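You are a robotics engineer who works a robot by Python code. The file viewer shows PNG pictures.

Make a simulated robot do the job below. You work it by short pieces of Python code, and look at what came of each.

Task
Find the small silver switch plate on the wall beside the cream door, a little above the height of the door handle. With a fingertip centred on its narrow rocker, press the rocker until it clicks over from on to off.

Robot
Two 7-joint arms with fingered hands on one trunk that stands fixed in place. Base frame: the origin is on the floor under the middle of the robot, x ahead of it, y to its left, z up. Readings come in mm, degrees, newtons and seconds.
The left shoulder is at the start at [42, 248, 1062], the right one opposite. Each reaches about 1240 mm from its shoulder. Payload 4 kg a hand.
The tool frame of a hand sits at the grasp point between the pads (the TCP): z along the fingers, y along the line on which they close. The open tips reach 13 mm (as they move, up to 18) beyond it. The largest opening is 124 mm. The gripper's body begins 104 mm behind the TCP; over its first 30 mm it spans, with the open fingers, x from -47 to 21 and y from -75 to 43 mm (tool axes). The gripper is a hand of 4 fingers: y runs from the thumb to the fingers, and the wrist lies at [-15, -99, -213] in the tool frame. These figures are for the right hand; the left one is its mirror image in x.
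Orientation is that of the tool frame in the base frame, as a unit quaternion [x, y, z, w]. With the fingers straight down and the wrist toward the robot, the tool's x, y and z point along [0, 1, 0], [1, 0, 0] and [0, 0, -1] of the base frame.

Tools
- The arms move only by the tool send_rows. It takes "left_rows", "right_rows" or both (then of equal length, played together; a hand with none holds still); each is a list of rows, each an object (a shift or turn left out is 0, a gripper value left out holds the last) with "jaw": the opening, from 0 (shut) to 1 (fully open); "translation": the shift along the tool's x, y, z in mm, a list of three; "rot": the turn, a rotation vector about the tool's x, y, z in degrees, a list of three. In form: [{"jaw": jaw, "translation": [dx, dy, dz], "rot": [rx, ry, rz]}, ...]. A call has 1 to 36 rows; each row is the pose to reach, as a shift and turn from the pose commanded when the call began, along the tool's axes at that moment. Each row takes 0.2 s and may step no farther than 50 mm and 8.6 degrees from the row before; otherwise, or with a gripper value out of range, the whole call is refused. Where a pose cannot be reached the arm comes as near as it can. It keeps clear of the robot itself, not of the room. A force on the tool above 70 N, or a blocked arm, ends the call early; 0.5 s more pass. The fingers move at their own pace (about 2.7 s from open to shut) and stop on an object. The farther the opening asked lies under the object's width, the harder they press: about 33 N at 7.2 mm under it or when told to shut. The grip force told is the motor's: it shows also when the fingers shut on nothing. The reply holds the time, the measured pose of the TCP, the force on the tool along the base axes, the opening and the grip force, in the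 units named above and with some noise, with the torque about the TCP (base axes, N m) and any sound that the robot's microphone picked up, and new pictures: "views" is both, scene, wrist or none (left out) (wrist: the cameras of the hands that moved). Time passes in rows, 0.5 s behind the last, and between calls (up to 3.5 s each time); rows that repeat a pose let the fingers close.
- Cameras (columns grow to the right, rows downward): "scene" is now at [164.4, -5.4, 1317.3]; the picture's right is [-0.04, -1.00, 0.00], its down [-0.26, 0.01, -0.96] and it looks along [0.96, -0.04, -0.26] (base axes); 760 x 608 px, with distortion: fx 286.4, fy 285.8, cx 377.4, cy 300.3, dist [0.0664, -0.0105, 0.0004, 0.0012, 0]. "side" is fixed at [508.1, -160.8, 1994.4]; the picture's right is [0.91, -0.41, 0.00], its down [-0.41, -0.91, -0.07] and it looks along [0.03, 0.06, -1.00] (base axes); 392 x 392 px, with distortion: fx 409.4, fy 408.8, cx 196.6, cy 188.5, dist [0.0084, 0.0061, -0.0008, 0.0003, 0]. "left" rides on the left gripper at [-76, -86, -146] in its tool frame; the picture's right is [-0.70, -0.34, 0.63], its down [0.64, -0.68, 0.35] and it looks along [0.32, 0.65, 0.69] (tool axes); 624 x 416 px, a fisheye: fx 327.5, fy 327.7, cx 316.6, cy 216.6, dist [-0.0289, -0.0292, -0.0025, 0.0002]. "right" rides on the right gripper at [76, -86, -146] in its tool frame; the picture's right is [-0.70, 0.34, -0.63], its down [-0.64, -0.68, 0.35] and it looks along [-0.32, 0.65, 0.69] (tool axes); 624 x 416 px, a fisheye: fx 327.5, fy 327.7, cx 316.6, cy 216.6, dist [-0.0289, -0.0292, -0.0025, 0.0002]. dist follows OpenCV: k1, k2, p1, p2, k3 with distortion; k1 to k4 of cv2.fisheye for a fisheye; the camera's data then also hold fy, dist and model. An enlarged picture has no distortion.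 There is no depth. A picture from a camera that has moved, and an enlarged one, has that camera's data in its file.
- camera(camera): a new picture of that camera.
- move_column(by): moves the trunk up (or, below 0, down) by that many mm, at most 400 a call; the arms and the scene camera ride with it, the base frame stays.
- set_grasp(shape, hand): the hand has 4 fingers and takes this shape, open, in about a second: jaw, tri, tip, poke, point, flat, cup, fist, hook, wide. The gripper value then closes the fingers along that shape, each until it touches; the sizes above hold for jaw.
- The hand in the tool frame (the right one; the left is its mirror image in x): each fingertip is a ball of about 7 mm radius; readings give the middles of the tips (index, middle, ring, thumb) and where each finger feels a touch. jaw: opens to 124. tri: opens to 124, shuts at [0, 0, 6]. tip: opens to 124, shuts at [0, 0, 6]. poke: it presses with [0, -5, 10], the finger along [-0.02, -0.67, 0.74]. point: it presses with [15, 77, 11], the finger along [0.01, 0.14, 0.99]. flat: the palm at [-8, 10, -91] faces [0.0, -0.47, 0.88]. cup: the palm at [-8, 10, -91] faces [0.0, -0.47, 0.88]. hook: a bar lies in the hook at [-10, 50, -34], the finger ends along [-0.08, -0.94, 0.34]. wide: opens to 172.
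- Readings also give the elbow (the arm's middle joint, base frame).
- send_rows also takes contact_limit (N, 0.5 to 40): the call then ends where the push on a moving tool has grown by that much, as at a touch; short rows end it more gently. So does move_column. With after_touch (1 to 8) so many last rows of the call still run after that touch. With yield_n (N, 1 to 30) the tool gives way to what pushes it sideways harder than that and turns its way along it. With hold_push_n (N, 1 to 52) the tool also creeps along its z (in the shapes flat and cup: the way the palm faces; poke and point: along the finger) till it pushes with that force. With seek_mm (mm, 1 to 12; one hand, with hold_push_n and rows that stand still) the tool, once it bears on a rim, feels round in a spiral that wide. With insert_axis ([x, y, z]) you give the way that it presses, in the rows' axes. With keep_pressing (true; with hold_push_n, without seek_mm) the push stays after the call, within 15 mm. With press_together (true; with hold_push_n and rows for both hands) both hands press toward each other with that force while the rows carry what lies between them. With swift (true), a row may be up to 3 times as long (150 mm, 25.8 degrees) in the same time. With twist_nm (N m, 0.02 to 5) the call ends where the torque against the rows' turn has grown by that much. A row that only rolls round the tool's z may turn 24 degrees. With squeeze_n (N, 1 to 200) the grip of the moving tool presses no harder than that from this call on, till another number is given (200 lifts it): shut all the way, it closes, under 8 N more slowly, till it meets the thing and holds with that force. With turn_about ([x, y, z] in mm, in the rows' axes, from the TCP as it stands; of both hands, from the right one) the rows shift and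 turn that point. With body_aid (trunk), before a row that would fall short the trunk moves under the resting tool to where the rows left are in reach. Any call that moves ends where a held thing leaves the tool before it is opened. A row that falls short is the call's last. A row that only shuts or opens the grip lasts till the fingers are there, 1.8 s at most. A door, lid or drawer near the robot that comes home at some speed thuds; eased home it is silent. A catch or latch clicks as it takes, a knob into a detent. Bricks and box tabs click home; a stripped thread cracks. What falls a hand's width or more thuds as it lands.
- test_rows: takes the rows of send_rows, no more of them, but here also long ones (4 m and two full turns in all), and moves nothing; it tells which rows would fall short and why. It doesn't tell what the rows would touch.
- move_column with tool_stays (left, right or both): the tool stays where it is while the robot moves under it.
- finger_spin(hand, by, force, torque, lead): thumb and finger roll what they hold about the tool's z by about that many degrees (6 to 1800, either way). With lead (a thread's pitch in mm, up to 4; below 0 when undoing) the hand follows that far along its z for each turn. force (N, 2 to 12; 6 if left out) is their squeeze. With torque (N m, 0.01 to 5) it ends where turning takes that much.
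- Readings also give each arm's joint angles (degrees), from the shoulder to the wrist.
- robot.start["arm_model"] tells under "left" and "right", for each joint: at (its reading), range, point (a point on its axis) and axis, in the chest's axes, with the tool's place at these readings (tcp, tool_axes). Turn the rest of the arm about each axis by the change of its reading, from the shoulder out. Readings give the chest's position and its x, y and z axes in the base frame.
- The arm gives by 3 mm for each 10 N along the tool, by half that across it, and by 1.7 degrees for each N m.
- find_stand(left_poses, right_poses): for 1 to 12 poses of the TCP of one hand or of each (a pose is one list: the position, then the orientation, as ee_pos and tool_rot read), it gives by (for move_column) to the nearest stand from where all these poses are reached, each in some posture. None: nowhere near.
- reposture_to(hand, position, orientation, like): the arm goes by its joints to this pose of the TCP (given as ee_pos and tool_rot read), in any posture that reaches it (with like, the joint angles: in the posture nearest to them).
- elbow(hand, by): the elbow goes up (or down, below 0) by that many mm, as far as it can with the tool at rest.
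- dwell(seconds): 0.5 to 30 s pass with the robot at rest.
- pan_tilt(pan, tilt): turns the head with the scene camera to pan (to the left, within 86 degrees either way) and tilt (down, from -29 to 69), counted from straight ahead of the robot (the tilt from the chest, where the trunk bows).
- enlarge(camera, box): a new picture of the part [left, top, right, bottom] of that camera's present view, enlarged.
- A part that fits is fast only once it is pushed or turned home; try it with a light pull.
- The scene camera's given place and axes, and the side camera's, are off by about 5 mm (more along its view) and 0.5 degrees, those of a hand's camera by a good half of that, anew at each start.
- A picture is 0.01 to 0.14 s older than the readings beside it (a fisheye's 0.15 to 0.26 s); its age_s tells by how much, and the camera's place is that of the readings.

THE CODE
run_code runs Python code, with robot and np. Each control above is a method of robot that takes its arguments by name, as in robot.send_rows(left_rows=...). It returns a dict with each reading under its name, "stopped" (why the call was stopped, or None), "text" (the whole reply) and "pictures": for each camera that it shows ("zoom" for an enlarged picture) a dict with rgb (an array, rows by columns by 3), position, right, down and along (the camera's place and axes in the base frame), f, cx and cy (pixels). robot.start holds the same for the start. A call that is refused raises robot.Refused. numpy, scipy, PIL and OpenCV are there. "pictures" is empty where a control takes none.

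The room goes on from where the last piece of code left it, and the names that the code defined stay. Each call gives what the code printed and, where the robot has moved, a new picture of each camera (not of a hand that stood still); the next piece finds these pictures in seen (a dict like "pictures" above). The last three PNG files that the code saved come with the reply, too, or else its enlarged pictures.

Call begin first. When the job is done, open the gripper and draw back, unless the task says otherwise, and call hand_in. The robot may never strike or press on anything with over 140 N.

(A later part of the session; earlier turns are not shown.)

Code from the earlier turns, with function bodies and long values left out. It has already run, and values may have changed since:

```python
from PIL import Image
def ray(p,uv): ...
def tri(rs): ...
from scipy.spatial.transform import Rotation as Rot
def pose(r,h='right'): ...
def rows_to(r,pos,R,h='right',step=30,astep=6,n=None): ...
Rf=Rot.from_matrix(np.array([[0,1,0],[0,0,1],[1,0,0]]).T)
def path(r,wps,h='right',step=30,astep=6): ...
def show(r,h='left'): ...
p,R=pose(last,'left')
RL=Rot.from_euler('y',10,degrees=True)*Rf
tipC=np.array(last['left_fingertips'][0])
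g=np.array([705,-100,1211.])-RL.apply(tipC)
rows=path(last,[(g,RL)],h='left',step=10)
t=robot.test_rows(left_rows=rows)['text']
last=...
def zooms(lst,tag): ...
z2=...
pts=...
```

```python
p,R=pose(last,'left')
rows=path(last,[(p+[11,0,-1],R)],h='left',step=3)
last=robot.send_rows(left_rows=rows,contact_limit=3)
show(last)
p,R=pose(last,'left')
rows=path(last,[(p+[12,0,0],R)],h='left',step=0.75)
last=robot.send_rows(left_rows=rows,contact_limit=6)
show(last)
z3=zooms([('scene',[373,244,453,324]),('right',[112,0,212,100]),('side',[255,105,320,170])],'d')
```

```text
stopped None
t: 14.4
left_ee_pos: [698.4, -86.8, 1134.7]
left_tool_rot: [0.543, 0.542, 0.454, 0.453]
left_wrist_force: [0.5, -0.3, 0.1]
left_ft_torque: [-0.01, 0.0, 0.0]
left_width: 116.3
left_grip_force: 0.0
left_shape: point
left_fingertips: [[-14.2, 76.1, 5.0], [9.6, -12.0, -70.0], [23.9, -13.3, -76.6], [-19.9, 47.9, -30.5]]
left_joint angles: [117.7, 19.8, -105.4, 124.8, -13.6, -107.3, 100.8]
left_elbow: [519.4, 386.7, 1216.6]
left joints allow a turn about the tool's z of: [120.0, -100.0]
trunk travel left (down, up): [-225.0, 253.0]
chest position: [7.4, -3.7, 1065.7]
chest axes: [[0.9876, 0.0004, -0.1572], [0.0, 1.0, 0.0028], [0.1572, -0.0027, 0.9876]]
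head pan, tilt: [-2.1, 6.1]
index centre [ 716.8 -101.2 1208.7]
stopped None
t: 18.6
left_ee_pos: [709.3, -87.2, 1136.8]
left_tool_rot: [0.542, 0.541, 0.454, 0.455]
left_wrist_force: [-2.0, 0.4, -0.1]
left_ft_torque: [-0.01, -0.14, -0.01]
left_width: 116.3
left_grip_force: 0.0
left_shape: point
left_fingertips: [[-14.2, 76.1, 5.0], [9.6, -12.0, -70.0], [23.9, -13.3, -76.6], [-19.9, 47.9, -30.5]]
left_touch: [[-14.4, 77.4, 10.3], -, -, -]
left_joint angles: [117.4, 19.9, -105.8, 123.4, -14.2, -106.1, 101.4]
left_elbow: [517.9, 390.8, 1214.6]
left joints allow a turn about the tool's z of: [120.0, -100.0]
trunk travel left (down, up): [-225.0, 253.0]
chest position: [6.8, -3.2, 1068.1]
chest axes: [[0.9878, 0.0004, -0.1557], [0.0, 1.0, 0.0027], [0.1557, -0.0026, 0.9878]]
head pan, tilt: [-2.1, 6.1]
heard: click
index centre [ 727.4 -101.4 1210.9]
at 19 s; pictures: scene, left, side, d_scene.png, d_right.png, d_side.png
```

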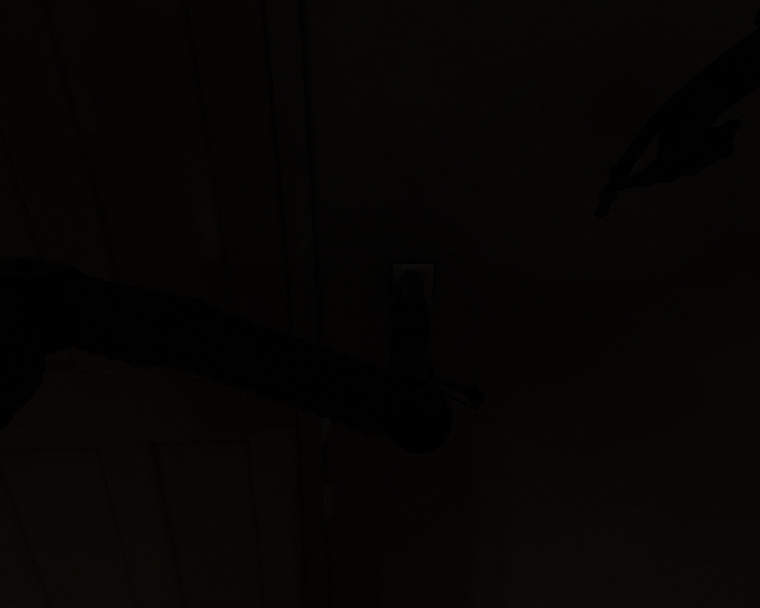

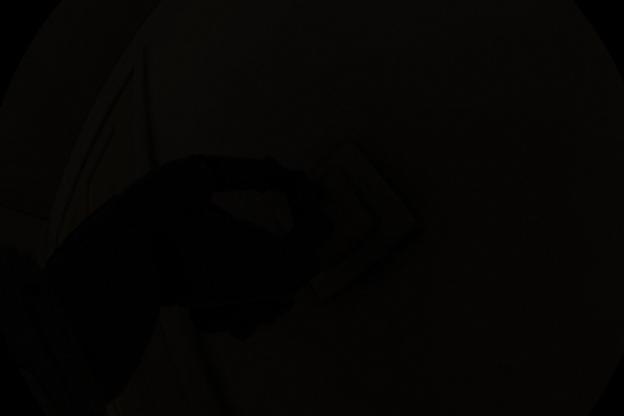

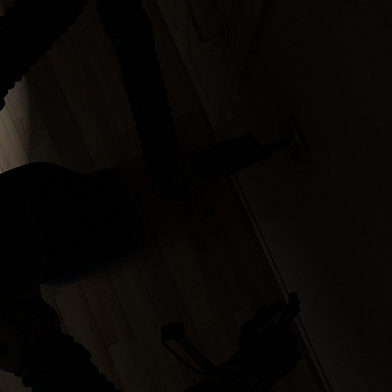

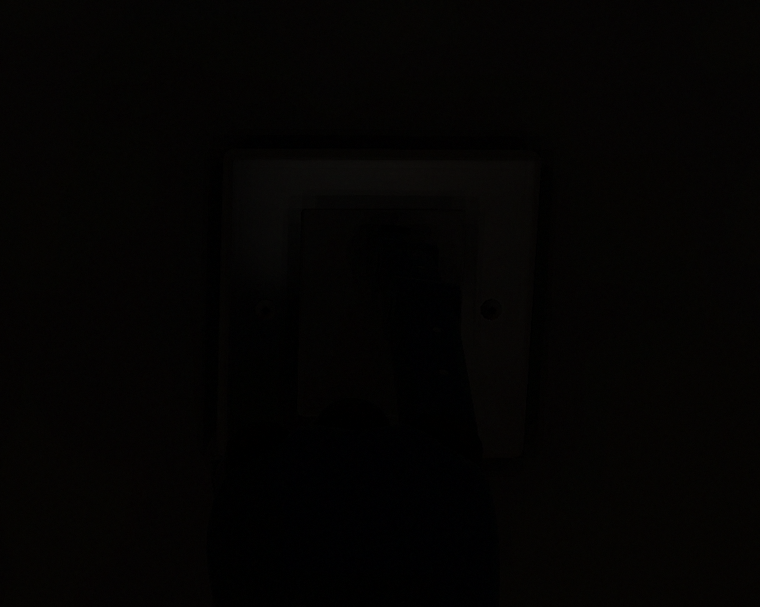

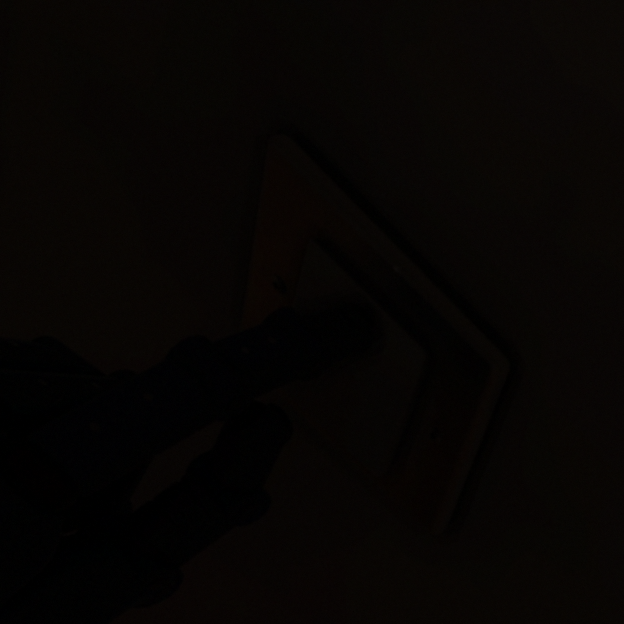

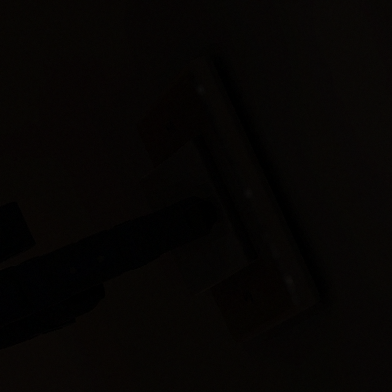

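```python
p,R=pose(last,'left')
rows=path(last,[(p+[-70,0,0],R)],h='left',step=10)
print(robot.test_rows(left_rows=rows)['text'])
last=robot.send_rows(left_rows=rows)
show(last)
p,R=pose(last,'left')
R2=Rot.from_euler('y',50,degrees=True)*Rf
rows=path(last,[([560,40,1210],R2)],h='left',step=20,astep=4)
t=robot.test_rows(left_rows=rows)['text'];print(t)
if t.startswith('every row'):
    last=robot.send_rows(left_rows=rows)
last=robot.set_grasp(shape='jaw',hand='left')
last=robot.set_grasp(shape='jaw',hand='right')
last=robot.dwell(seconds=2)
print(last['text'])
import cv2
for cam,box in [('scene',[373,244,453,324]),('right',[112,0,212,100]),('side',[255,105,320,170])]:
    a=np.mean([robot.enlarge(camera=cam,box=box)['pictures']['zoom']['rgb'].astype(np.float32) for _ in range(2)],axis=0)
    a=cv2.GaussianBlur(a.mean(2),(0,0),1.3)
    Image.fromarray(np.clip(a/np.percentile(a,99.7)*255,0,255).astype(np.uint8)).save(f'e_{cam}.png')
```

```text
every row is in reach
left fingertips at the last pose, as now bent (base frame): [[659.0, -100.0, 1210.0], [569.0, -76.0, 1136.0], [563.0, -62.0, 1137.0], [618.0, -106.0, 1189.0]]
stopped None
t: 20.3
left_ee_pos: [639.7, -86.1, 1136.6]
left_tool_rot: [0.543, 0.542, 0.454, 0.453]
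left_wrist_force: [-0.2, -1.0, 0.6]
left_ft_torque: [-0.02, 0.0, 0.0]
left_width: 116.3
left_grip_force: 0.0
left_shape: point
left_fingertips: [[-14.2, 76.1, 5.0], [9.6, -12.0, -70.0], [23.9, -13.3, -76.6], [-19.9, 47.9, -30.5]]
left_joint angles: [117.5, 18.3, -104.4, 130.8, -13.5, -114.4, 98.4]
left_elbow: [518.9, 374.8, 1221.0]
left joints allow a turn about the tool's z of: [120.0, -90.0]
trunk travel left (down, up): [-225.0, 253.0]
chest position: [5.2, -2.4, 1070.1]
chest axes: [[0.9883, 0.0005, -0.1524], [0.0, 1.0, 0.0029], [0.1524, -0.0029, 0.9883]]
head pan, tilt: [-2.1, 6.1]
index centre [ 658.1 -100.5 1210.6]
every row is in reach
left fingertips at the last pose, as now bent (base frame): [[622.0, 26.0, 1254.0], [506.0, 50.0, 1254.0], [501.0, 64.0, 1258.0], [577.0, 20.0, 1263.0]]
t: 26.7
left_ee_pos: [559.5, 39.2, 1208.8]
left_tool_rot: [0.664, 0.665, 0.24, 0.244]
left_wrist_force: [-0.4, 0.5, -0.7]
left_mean force: [-0.04, -0.08, -0.01]
left_ft_torque: [-0.03, 0.03, 0.01]
left_width: 124.2
left_grip_force: 0.2
left_shape: jaw
left_fingertips: [[-7.9, 68.8, 4.7], [9.1, 69.7, 4.7], [26.1, 70.2, 0.5], [-0.2, -68.7, 1.5]]
left_joint angles: [123.6, 36.3, -76.6, 137.7, 47.1, -104.9, 90.7]
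left_elbow: [431.7, 524.3, 1267.5]
right_ee_pos: [521.2, -360.2, 1335.0]
right_tool_rot: [0.707, 0.707, 0.0, -0.002]
right_wrist_force: [-1.2, 1.1, 0.4]
right_mean force: [0.09, 0.12, -0.22]
right_ft_torque: [0.01, -0.02, 0.0]
right_width: 106.2
right_grip_force: 0.0
right_shape: jaw
right_fingertips: [[7.4, 69.0, 5.1], [-8.4, 68.6, 5.4], [-25.7, 69.5, 0.0], [0.2, -68.8, 0.9]]
right_joint angles: [122.2, 59.8, -54.4, 111.4, -87.5, 114.8, -129.9]
right_elbow: [297.3, -682.1, 1205.4]
trunk travel left (down, up): [-229.0, 248.0]
chest position: [5.7, -0.8, 1074.1]
chest axes: [[0.9889, 0.0003, -0.1484], [0.0, 1.0, 0.0017], [0.1484, -0.0017, 0.9889]]
head pan, tilt: [-2.1, 6.1]
at 28 s; pictures: scene, right, left, side, e_scene.png, e_right.png, e_side.png
```

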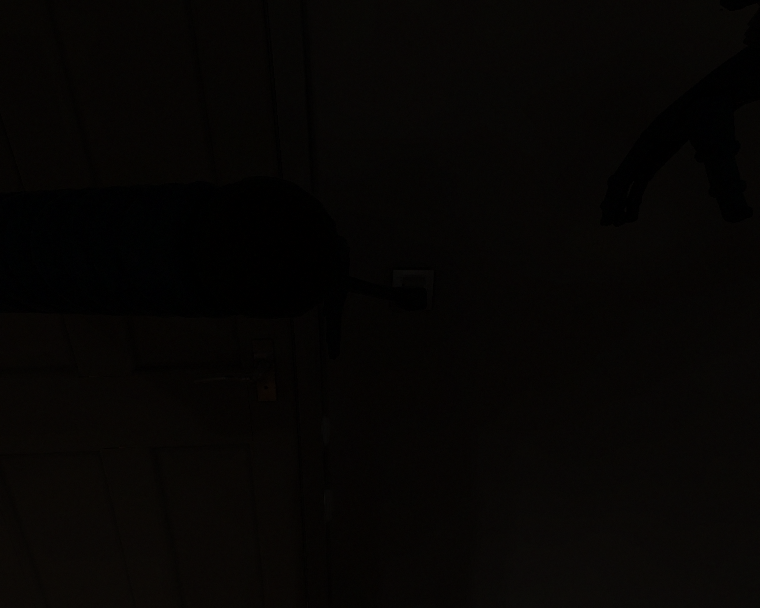

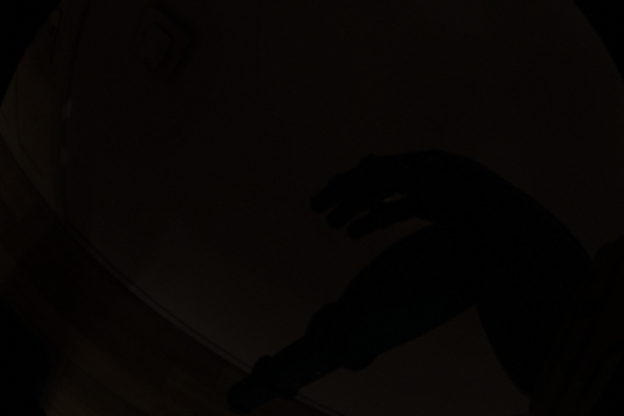

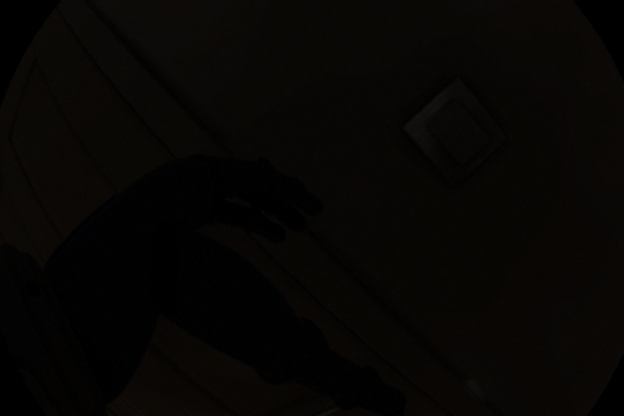

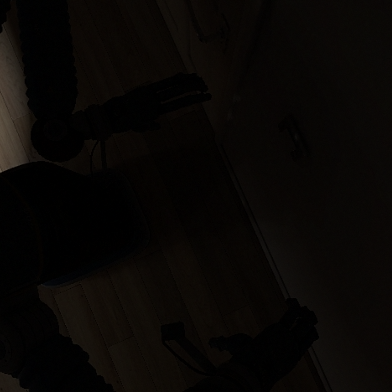

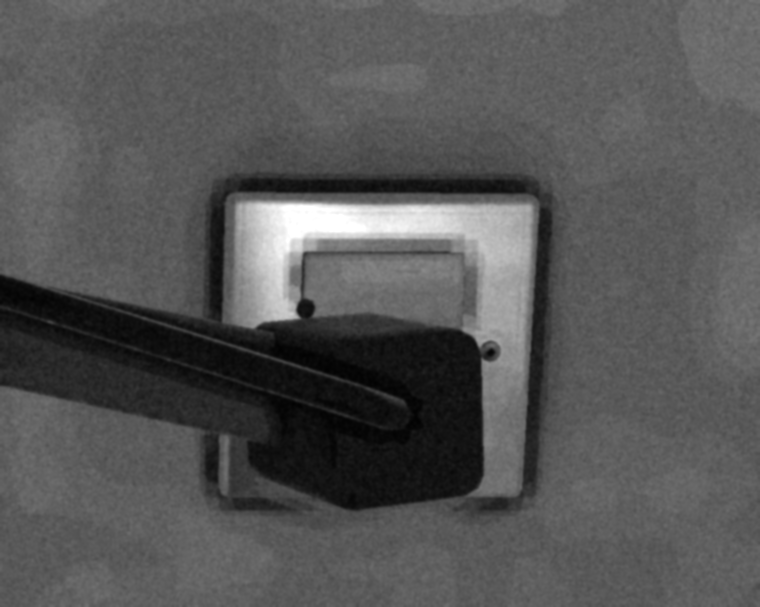

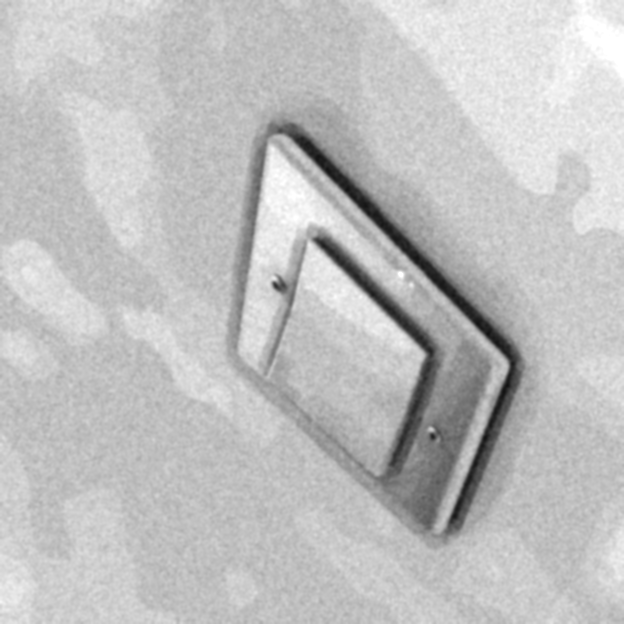

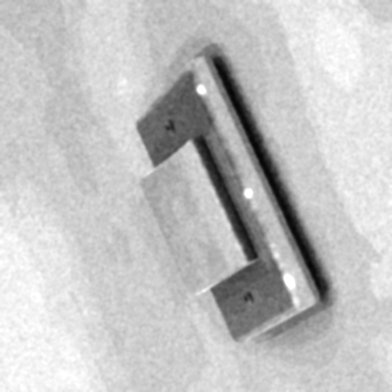

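Request:
hand_in()

```text
Handed in.
```

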